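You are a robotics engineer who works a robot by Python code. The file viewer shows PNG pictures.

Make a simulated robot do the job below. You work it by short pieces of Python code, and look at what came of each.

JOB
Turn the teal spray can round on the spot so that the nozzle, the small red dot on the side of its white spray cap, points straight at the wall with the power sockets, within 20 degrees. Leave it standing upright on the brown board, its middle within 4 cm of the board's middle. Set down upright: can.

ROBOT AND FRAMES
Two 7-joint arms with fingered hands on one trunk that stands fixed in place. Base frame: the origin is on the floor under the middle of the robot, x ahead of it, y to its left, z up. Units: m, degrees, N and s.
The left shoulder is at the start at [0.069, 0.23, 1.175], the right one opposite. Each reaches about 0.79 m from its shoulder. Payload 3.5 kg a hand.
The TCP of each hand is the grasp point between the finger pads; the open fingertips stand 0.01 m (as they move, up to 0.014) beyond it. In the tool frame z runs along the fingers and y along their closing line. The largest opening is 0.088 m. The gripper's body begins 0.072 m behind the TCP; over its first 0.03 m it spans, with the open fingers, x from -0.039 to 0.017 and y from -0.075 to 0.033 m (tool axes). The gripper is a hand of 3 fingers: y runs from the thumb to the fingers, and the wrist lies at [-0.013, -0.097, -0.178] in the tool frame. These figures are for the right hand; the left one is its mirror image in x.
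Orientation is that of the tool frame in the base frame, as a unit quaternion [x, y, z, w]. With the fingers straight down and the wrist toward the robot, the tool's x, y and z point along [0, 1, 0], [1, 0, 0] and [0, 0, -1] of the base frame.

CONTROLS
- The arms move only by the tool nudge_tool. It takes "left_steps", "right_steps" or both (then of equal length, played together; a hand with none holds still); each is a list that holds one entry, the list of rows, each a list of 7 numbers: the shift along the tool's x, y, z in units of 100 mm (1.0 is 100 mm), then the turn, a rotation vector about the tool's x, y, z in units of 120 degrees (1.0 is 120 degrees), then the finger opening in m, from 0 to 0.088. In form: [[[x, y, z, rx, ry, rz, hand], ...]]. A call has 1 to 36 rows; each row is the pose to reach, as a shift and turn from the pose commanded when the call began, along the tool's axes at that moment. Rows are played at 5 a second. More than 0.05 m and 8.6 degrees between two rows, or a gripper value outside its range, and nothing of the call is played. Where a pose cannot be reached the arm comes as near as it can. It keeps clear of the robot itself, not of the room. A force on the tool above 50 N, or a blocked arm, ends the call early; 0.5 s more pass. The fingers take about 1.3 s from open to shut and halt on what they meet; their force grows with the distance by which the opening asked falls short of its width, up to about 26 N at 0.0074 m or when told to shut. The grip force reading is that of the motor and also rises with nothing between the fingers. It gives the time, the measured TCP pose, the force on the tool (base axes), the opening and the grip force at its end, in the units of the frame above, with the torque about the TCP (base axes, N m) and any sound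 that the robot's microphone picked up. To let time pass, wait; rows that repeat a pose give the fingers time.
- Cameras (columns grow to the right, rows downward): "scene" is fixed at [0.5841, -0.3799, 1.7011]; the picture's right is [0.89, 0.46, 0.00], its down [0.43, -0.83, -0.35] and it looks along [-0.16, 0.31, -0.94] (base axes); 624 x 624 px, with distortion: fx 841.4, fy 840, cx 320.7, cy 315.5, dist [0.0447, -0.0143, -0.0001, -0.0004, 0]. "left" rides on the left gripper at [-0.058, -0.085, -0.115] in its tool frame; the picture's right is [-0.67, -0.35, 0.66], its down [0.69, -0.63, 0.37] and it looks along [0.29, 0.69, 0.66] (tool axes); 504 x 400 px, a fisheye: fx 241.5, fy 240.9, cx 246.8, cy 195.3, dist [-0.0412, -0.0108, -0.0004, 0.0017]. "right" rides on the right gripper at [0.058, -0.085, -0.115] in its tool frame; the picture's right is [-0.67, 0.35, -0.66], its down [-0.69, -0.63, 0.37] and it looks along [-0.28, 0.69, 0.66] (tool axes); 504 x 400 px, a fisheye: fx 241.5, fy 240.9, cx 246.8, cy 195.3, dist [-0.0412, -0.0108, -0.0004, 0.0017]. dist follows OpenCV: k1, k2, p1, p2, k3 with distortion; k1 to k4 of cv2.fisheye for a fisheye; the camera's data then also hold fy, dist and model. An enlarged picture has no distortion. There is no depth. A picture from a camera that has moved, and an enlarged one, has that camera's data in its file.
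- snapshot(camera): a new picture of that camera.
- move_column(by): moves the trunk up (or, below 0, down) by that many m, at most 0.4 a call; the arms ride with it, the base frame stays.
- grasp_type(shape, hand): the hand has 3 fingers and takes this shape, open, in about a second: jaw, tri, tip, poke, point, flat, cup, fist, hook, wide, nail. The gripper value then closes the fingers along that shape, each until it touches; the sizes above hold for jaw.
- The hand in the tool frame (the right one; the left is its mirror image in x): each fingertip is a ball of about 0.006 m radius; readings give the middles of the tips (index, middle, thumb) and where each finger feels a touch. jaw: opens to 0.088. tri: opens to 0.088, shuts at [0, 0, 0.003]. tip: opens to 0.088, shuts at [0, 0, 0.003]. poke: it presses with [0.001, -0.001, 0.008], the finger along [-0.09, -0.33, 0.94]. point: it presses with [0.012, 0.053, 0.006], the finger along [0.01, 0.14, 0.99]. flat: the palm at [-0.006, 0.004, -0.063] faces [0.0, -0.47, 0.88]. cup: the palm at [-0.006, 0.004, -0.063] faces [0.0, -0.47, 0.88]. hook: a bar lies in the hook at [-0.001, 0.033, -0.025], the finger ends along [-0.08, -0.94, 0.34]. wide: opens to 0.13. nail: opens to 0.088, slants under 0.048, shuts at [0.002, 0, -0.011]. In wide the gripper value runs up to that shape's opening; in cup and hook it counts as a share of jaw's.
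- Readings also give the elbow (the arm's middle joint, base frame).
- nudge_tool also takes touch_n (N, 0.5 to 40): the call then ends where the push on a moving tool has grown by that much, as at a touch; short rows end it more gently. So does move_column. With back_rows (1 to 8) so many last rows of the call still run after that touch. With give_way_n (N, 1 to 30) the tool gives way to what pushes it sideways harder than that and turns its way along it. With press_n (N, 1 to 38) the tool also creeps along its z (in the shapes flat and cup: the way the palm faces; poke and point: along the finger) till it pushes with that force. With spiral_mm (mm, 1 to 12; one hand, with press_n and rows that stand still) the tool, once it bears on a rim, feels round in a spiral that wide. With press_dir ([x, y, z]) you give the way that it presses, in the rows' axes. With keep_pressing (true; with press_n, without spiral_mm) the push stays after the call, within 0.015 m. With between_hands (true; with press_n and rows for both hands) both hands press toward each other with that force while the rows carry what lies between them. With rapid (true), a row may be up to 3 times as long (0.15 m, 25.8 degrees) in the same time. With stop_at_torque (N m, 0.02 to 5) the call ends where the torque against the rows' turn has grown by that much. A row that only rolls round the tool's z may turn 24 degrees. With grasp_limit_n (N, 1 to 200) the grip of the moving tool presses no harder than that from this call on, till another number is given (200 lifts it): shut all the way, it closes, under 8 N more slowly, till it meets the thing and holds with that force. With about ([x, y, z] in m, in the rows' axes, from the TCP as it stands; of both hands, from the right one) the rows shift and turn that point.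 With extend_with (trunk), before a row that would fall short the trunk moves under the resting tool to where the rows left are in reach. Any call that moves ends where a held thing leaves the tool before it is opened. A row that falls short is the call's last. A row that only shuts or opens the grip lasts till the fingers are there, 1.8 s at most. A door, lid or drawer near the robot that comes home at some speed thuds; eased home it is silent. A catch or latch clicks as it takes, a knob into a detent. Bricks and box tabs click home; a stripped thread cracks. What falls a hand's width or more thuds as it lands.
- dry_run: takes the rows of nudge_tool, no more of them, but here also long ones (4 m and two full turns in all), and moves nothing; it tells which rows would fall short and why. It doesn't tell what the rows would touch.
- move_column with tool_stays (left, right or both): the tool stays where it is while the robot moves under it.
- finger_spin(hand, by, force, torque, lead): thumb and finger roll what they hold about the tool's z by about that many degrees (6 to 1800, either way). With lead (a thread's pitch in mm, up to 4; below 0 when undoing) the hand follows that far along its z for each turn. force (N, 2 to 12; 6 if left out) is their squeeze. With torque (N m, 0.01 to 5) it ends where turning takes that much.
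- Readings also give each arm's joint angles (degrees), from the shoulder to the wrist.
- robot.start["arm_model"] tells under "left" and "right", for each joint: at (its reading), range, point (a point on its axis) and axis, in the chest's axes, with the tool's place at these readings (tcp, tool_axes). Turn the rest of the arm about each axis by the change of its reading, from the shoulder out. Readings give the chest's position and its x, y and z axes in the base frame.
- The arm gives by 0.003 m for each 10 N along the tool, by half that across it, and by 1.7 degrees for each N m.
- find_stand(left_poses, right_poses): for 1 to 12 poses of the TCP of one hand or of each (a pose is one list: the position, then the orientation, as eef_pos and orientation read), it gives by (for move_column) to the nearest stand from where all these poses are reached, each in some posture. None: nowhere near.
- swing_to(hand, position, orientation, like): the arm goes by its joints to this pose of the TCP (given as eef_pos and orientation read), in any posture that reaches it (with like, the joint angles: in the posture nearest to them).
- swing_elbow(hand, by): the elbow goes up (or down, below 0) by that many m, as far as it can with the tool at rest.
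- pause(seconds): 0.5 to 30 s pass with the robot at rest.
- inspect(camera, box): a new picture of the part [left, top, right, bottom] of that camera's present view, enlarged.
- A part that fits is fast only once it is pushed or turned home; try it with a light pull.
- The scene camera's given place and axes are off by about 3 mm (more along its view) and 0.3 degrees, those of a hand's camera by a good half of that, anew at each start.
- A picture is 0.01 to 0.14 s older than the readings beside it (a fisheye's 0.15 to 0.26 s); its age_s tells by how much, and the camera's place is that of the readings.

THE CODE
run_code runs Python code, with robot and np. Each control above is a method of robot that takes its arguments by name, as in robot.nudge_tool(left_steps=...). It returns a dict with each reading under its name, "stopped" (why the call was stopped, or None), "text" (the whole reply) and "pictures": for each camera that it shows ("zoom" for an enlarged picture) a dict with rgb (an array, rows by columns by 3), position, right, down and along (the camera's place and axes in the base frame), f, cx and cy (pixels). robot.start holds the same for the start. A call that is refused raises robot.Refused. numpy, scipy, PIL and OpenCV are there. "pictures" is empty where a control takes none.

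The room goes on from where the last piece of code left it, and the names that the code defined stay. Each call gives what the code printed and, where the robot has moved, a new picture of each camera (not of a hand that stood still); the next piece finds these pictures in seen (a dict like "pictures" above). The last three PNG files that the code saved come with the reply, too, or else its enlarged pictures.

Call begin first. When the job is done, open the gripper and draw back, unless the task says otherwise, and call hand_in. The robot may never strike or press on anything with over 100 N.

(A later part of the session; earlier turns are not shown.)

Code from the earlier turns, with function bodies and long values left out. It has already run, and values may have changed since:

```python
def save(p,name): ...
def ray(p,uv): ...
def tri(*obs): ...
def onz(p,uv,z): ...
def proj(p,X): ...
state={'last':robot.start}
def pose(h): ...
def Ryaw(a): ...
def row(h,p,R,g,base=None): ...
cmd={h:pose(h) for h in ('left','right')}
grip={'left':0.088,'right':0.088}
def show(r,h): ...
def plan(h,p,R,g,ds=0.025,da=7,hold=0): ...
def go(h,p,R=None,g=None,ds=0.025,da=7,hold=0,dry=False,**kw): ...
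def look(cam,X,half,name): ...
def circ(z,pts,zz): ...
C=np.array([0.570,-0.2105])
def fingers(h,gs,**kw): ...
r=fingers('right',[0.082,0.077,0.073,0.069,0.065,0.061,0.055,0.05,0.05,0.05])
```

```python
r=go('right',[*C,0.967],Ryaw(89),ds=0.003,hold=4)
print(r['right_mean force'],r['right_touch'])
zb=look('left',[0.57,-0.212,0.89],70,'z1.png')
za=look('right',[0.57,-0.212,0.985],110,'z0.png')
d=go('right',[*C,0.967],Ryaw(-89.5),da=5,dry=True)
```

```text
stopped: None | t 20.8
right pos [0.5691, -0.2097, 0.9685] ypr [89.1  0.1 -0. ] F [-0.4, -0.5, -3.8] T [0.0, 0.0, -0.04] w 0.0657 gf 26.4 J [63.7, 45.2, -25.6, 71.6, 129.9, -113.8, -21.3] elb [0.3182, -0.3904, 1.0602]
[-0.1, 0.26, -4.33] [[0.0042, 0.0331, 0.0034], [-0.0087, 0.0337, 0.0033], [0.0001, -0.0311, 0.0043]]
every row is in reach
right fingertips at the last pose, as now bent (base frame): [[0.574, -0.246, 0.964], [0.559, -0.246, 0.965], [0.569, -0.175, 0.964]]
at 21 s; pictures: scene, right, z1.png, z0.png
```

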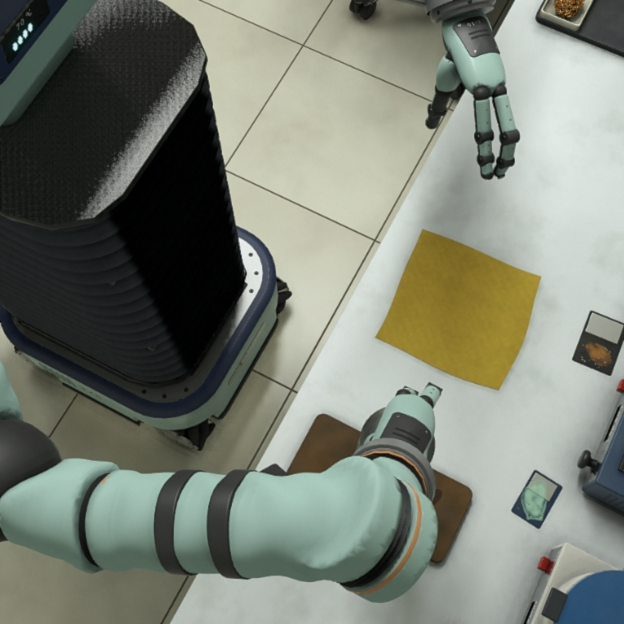

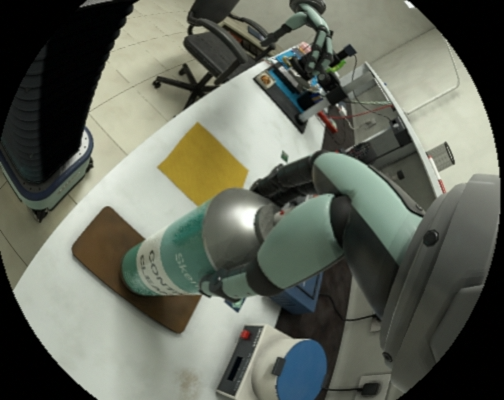

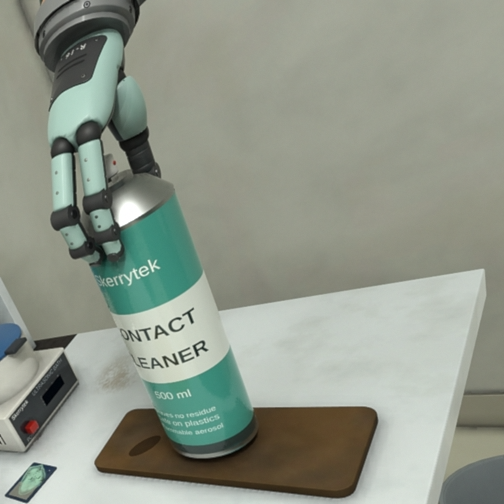

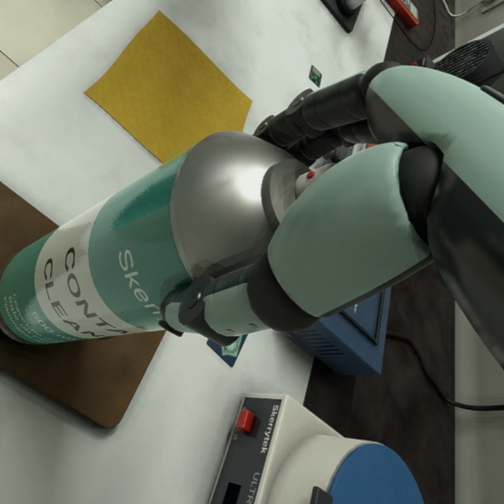

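```python
r=go('right',[*C,0.968],Ryaw(0),da=3.5,hold=3)
print(r['right_mean force'],r.get('right_touch'))
zb=look('left',[0.57,-0.212,0.89],70,'z1.png')
d=go('right',[*C,0.968],Ryaw(-89.5),da=3.5,dry=True)
```

```text
stopped: None | t 26.9
right pos [0.5701, -0.2091, 0.9698] ypr [ 0.3  0.2 -0.1] F [-0.2, 0.9, -3.8] T [0.01, 0.03, -0.02] w 0.0658 gf 26.6 J [58.1, 52.5, -34.1, 106.1, 78.9, -105.6, 82.6] elb [0.2876, -0.4254, 1.0543]
[-0.29, -0.12, -4.4] [[0.0047, 0.0342, 0.0045], [-0.0088, 0.0342, 0.0032], [0.0001, -0.0317, 0.0038]]
every row is in reach
right fingertips at the last pose, as now bent (base frame): [[0.574, -0.246, 0.965], [0.56, -0.246, 0.966], [0.57, -0.175, 0.965]]
at 27 s; pictures: scene, right, z1.png
```

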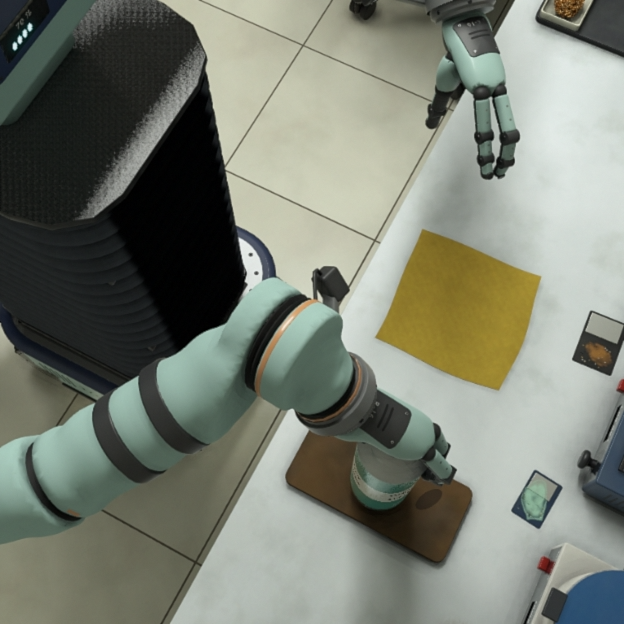

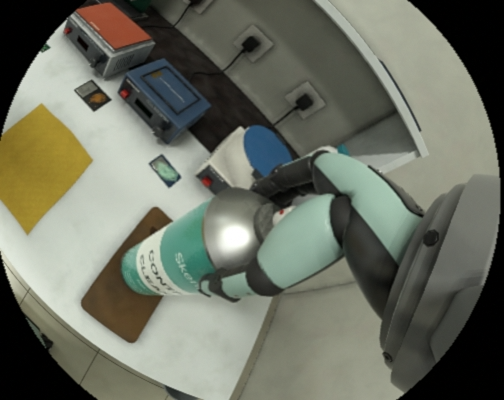

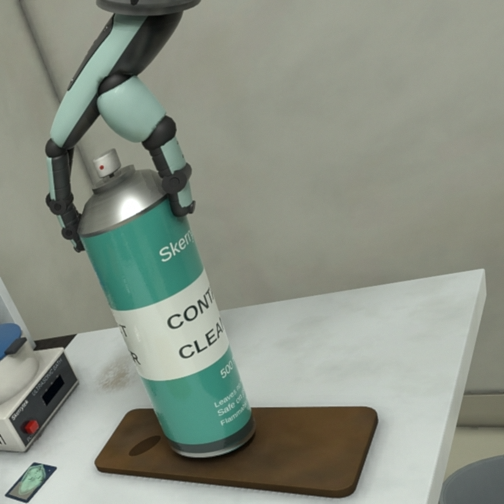

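```python
r=go('right',[*C,0.968],Ryaw(-89.5),da=3.5,hold=3)
print(r['right_mean force'],r.get('right_touch'))
zb=look('left',[0.57,-0.212,0.89],70,'z1.png')
```

```text
stopped: None | t 33.2
right pos [0.5698, -0.2093, 0.9697] ypr [-89.3   0.1   0. ] F [0.4, 0.0, -4.8] T [0.04, 0.02, -0.01] w 0.0645 gf 25.8 J [122.8, 37.8, -125.9, 79.1, 138.0, -103.3, 173.1] elb [0.3497, -0.2698, 1.2845]
[0.0, -0.24, -4.48] [[0.0048, 0.0341, 0.0042], [-0.0087, 0.0343, 0.0036], [0.0005, -0.0315, 0.0027]]
at 33 s; pictures: scene, right, z1.png
```

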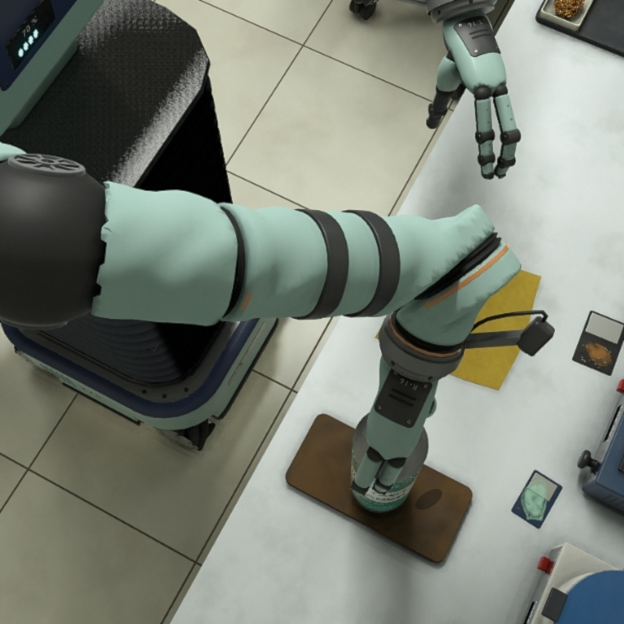

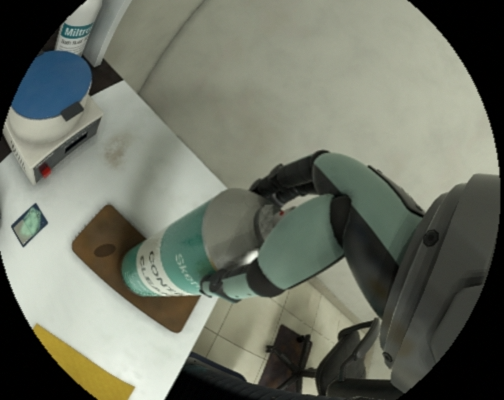

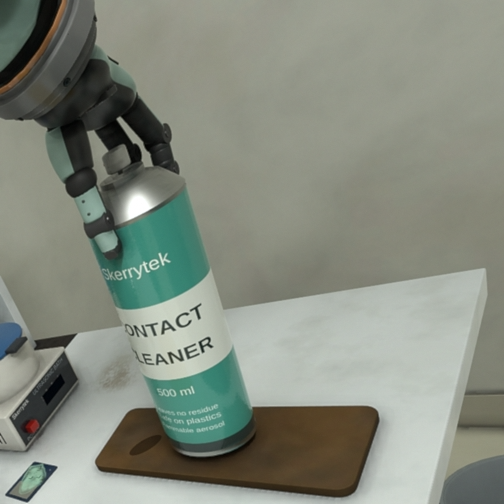

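```python
d=go('right',[*C,0.955],ds=0.001,dry=True)
if 'every row' in d['text']:
    r=go('right',[*C,0.955],ds=0.001,touch_n=3.5)
    r=robot.pause(seconds=1);state['last']=r;show(r,'right');print(r.get('right_mean force'),r.get('right_touch'))
zb=look('left',[0.57,-0.212,0.89],70,'z1.png')
```

```text
every row is in reach
right fingertips at the last pose, as now bent (base frame): [[0.574, -0.246, 0.952], [0.56, -0.246, 0.953], [0.569, -0.175, 0.953]]
stopped: stopped in row 14 (right hand): the force on the tool changed by as much as was asked; the commanded pose now lies on the row's line, as far along as the tool got | t 36.6
right pos [0.5691, -0.2079, 0.9586] ypr [-89.3   0.1   0. ] F [0.0, -0.4, -2.9] T [0.02, 0.02, 0.03] w 0.0644 gf 25.9 J [121.7, 37.3, -125.9, 79.0, 137.0, -102.3, 173.4] elb [0.3514, -0.2698, 1.2815]
stopped: None | t 37.6
right pos [0.5691, -0.2078, 0.9585] ypr [-89.3   0.1   0. ] F [0.9, 0.1, -3.0] T [-0.02, 0.0, 0.02] w 0.0641 gf 25.9 J [121.7, 37.3, -125.9, 79.0, 137.0, -102.2, 173.4] elb [0.3514, -0.2698, 1.2815]
[0.0, 0.32, -2.96] [[0.0049, 0.0341, 0.0036], [-0.0086, 0.0342, 0.0032], [0.0014, -0.0316, 0.0036]]
at 38 s; pictures: scene, right, z1.png
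```

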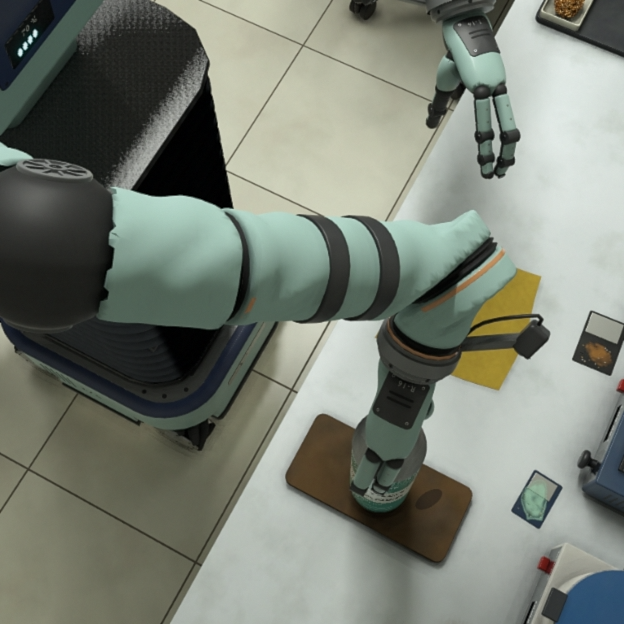

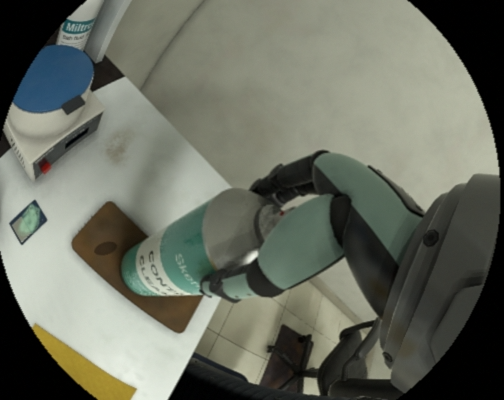

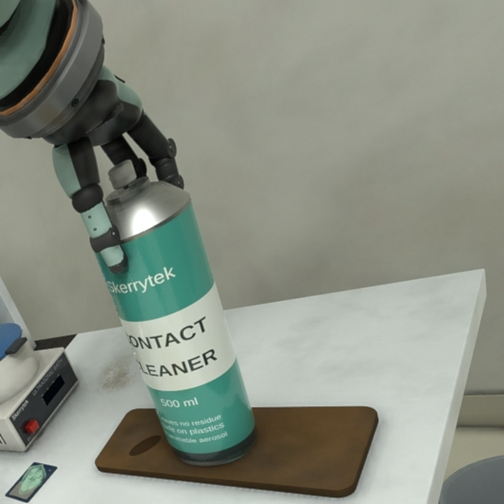

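```python
g=0.05
r=robot.nudge_tool(right_steps=[[[0,0,0.005,0,0,0,g],[0,0,0.01,0,0,0,g]]+[[0,0,0.01,0,0,0,g]]*4]);state['last']=r;show(r,'right');print(r.get('right_mean force'))
if abs(r['right_mean force'][2])<6:
    r=fingers('right',[0.056,0.06,0.064,0.068,0.072,0.076,0.08,0.084,0.088,0.088,0.088])
    print(r.get('right_mean force'),r.get('right_touch'))
cmd['right']=pose('right')
zb=look('left',[0.57,-0.212,0.89],70,'z1.png')
```

```text
stopped: None | t 38.8
right pos [0.5691, -0.2098, 0.9593] ypr [-89.3   0.    0. ] F [-0.2, 0.8, 0.5] T [-0.02, 0.01, 0.03] w 0.064 gf 26.0 J [121.5, 37.2, -125.9, 78.8, 136.9, -102.2, 173.3] elb [0.3528, -0.2689, 1.2781]
[0.7, 0.4, 0.77]
stopped: None | t 47.2
right pos [0.5687, -0.2101, 0.9598] ypr [-89.3   0.    0. ] F [-0.1, 0.0, -1.1] T [0.01, -0.03, 0.02] w 0.0795 gf 0.1 J [121.6, 37.2, -126.0, 78.9, 137.0, -102.2, 173.4] elb [0.3529, -0.2696, 1.2803]
[0.09, -0.02, -0.34] None
at 48 s; pictures: scene, right, z1.png
```

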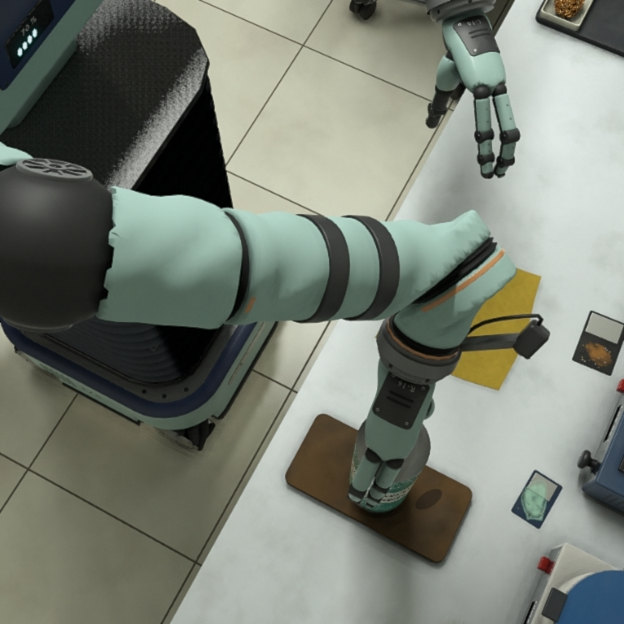

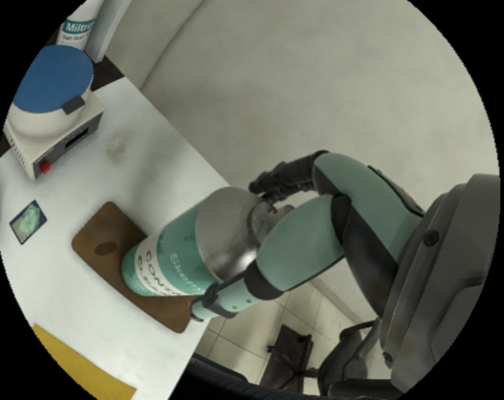

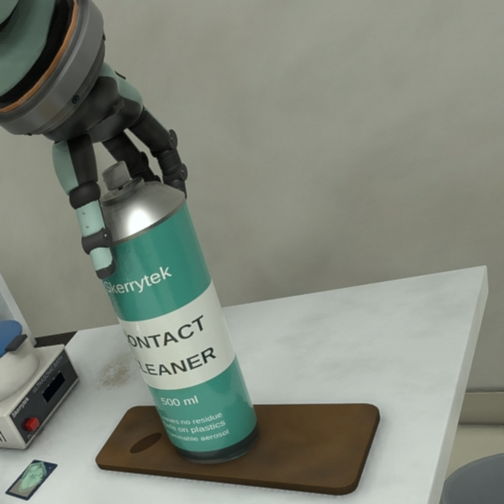

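```python
print(r['text'])
r=robot.pause(seconds=1.5);state['last']=r;show(r,'right');print(r['right_fingertips'],r.get('right_touch'),r.get('right_mean force'))
zb=look('left',[0.57,-0.212,0.985],30,'z1.png')
za=look('right',[0.57,-0.212,0.975],100,'z0.png')
d=go('right',[0.569,-0.210,1.06],ds=0.006,dry=True)
```

```text
clock: 47.2
left_eef_pos: [0.4986, 0.0809, 0.9915]
left_orientation: [0.86, 0.449, -0.029, 0.24]
left_force: [0.1, 0.9, 0.6]
left_mean force: [-0.06, 0.0, 0.0]
left_wrist_torque: [0.01, -0.01, -0.02]
left_grip_width: 0.0876
left_grip_force: 0.0
left_shape: jaw
left_fingertips: [[-0.0052, 0.0487, 0.002], [0.0096, 0.0493, 0.0034], [0.0005, -0.0496, 0.0006]]
left_joint angles: [84.7, 74.1, -81.2, 125.0, -151.7, 29.5, -109.1]
left_elbow: [0.2686, 0.465, 1.1784]
right_eef_pos: [0.5687, -0.2101, 0.9598]
right_orientation: [1.0, 0.006, 0.0, 0.0]
right_force: [-0.1, 0.0, -1.1]
right_mean force: [0.09, -0.02, -0.34]
right_wrist_torque: [0.01, -0.03, 0.02]
right_grip_width: 0.0795
right_grip_force: 0.1
right_shape: jaw
right_fingertips: [[0.0052, 0.0496, 0.0027], [-0.0093, 0.0486, 0.0033], [-0.0002, -0.0496, 0.0009]]
right_joint angles: [121.6, 37.2, -126.0, 78.9, 137.0, -102.2, 173.4]
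right_elbow: [0.3529, -0.2696, 1.2803]
right joints allow a turn about the tool's z of: [10.0, -220.0]
trunk travel left (down, up): [-0.218, 0.237]
chest position: [0.0191, 0.0015, 1.1411]
chest axes: [[0.9884, -0.0001, -0.1518], [0.0, 1.0, -0.0006], [0.1518, 0.0006, 0.9884]]
stopped: None | t 51.7
right pos [0.5687, -0.2101, 0.9598] ypr [-89.3   0.    0. ] F [-0.2, 0.0, -1.2] T [-0.01, 0.0, -0.02] w 0.0795 gf 0.0 J [121.6, 37.2, -126.0, 78.9, 137.0, -102.2, 173.4] elb [0.3529, -0.2696, 1.2803]
[[0.0052, 0.0496, 0.0027], [-0.0093, 0.0486, 0.0033], [-0.0002, -0.0496, 0.0009]] None [0.16, 0.01, -0.1]
every row is in reach
right fingertips at the last pose, as now bent (base frame): [[0.575, -0.259, 1.056], [0.561, -0.258, 1.055], [0.569, -0.159, 1.057]]
at 54 s; pictures: scene, z1.png, z0.png
```

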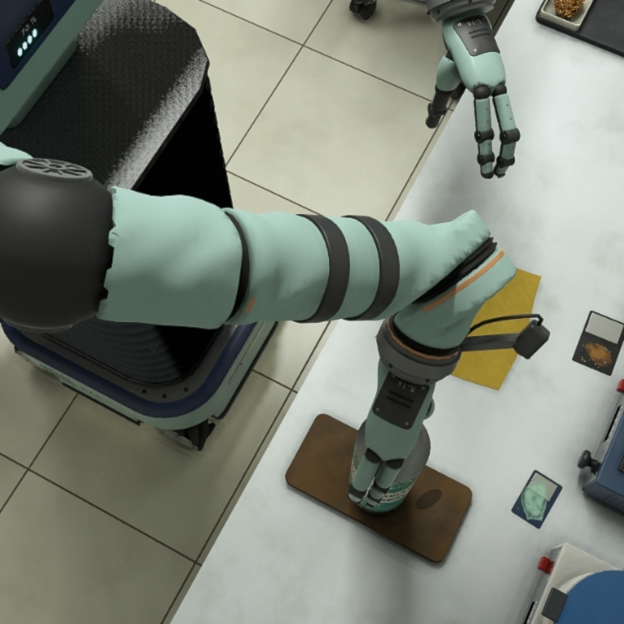

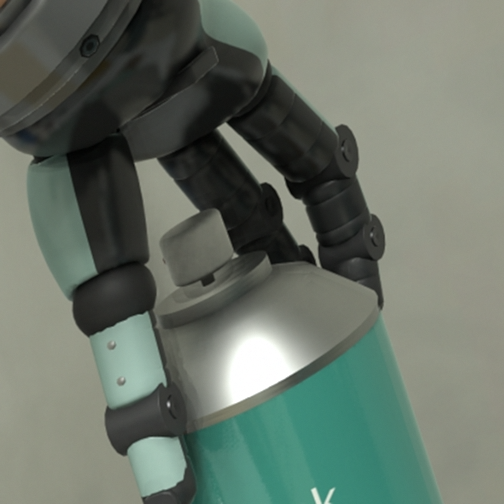

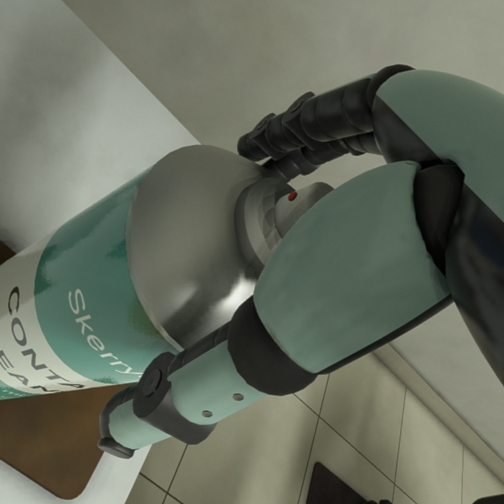

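```python
r=go('right',[0.569,-0.210,1.06],ds=0.005,touch_n=3)
if r['stopped'] is None:
    zc=look('right',[0.57,-0.2105,0.99],45,'z0.png')
    d=go('right',[0.53,-0.25,1.09],Ryaw(-40),da=5,dry=True)
    if 'every row' in d['text']:
        r=go('right',[0.53,-0.25,1.09],Ryaw(-40),da=5)
        d=go('right',[0.40,-0.40,1.08],Ryaw(0),da=5,dry=True)
        if 'every row' in d['text']: r=go('right',[0.40,-0.40,1.08],Ryaw(0),da=5)
zs=robot.inspect(camera='scene',box=[370,415,420,465])['pictures']['zoom'];save(zs,'z1.png')
zt=robot.inspect(camera='scene',box=[270,380,490,600])['pictures']['zoom'];save(zt,'z2.png')
```

```text
stopped: None | t 61.1
right pos [0.5687, -0.2093, 1.0581] ypr [-89.3   0.    0. ] F [0.1, -0.1, -1.0] T [0.02, -0.01, 0.03] w 0.0795 gf 0.0 J [131.6, 39.9, -126.3, 76.4, 147.3, -112.5, 170.0] elb [0.325, -0.2715, 1.3244]
every row is in reach
right fingertips at the last pose, as now bent (base frame): [[0.572, -0.277, 1.086], [0.562, -0.287, 1.085], [0.492, -0.217, 1.087]]
stopped: None | t 64.9
right pos [0.5305, -0.2498, 1.0874] ypr [-40.2   0.    0. ] F [0.7, 0.8, 1.0] T [0.01, -0.03, 0.02] w 0.0795 gf 0.0 J [131.5, 70.3, -111.6, 109.6, 111.8, -96.7, 131.5] elb [0.2562, -0.4114, 1.3278]
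every row is in reach
right fingertips at the last pose, as now bent (base frame): [[0.45, -0.394, 1.076], [0.449, -0.408, 1.075], [0.35, -0.398, 1.077]]
stopped: None | t 68.0
right pos [0.3972, -0.3995, 1.0792] ypr [ 0.  -0.2 -0.2] F [-0.2, 0.8, -0.9] T [-0.05, -0.01, 0.0] w 0.0795 gf 0.1 J [126.6, 123.9, -104.6, 129.7, 109.3, -76.3, 54.5] elb [0.0358, -0.5251, 1.2159]
at 69 s; pictures: scene, right, z0.png, z1.png, z2.png
```

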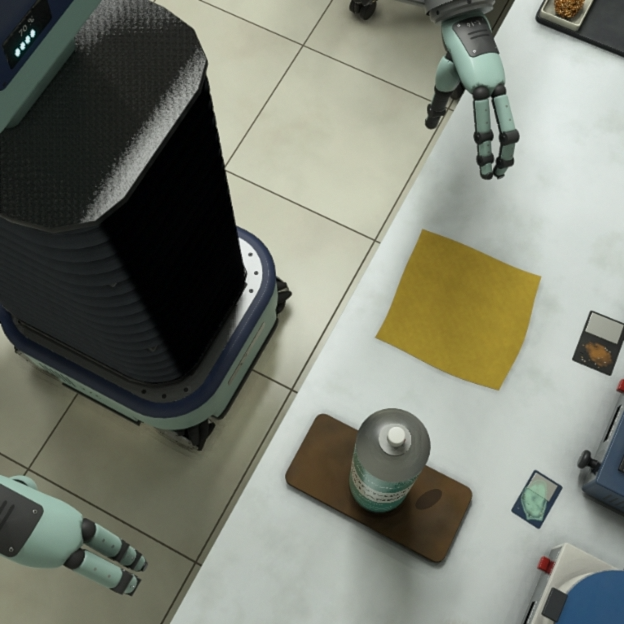

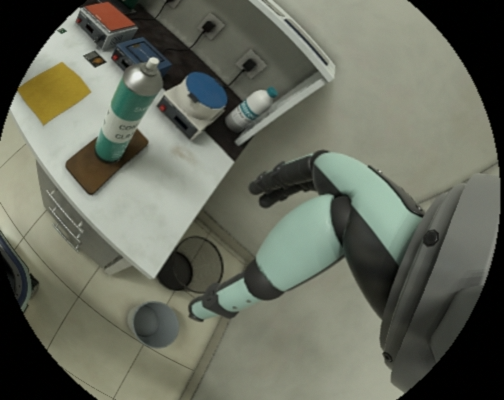

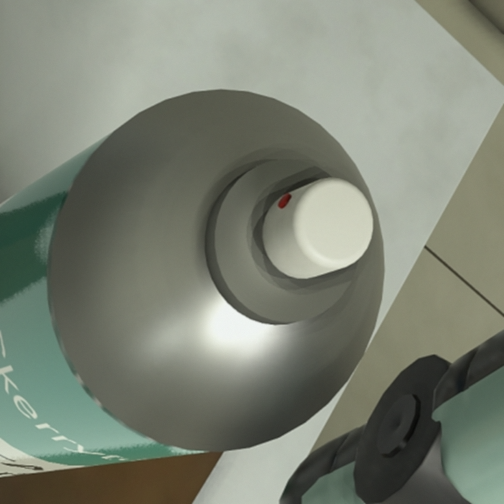

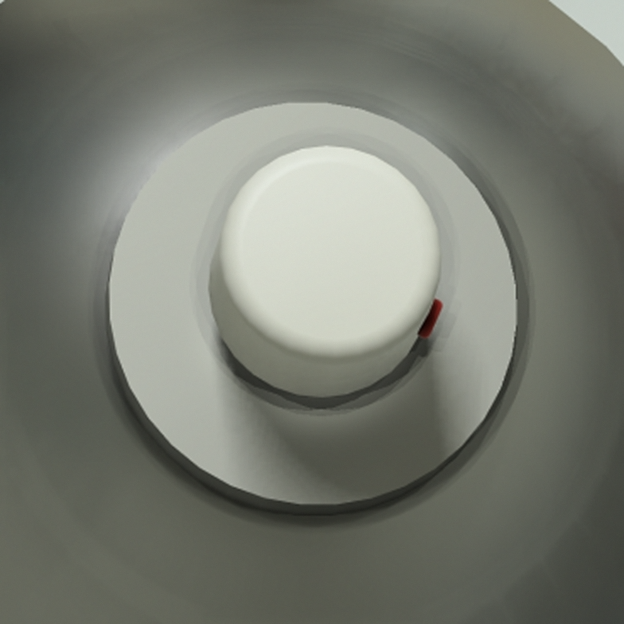

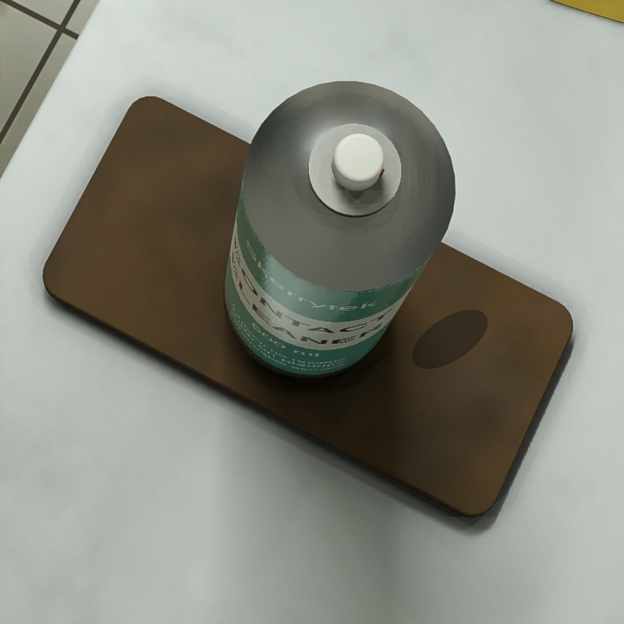

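```python
n,e1=tri((zs,(432,319)),(zc,(285,201)));c,e2=tri((zs,(329,251)),(zc,(333,221)))
print(n,c,e1,e2,'bearing',np.degrees(np.arctan2(*(n-c)[1::-1])))
n2=onz(zs,(432,319),1.002);c2=onz(zs,(329,251),1.008);print('scene only',np.degrees(np.arctan2(*(n2-c2)[1::-1])))
b=np.mean([onz(zt,uv,0.765) for uv in [(140,88),(38,284),(487,523),(580,312)]],0);print('board',b,'can',c2,'offset',np.linalg.norm((b-c2)[:2]))
```

```text
[ 0.5755 -0.2113  0.995 ] [ 0.5676 -0.2116  1.0002] [0.0016, 0.0016] [0.0014, 0.0014] bearing 2.0609750154052127
scene only 3.1967879014728275
board [ 0.5704 -0.2151  0.765 ] can [ 0.569  -0.2141  1.008 ] offset 0.001715605649245417
at 69 s; pictures: none, as the robot has not moved
```

Request:
hand_in()

```text
Handed in.
```

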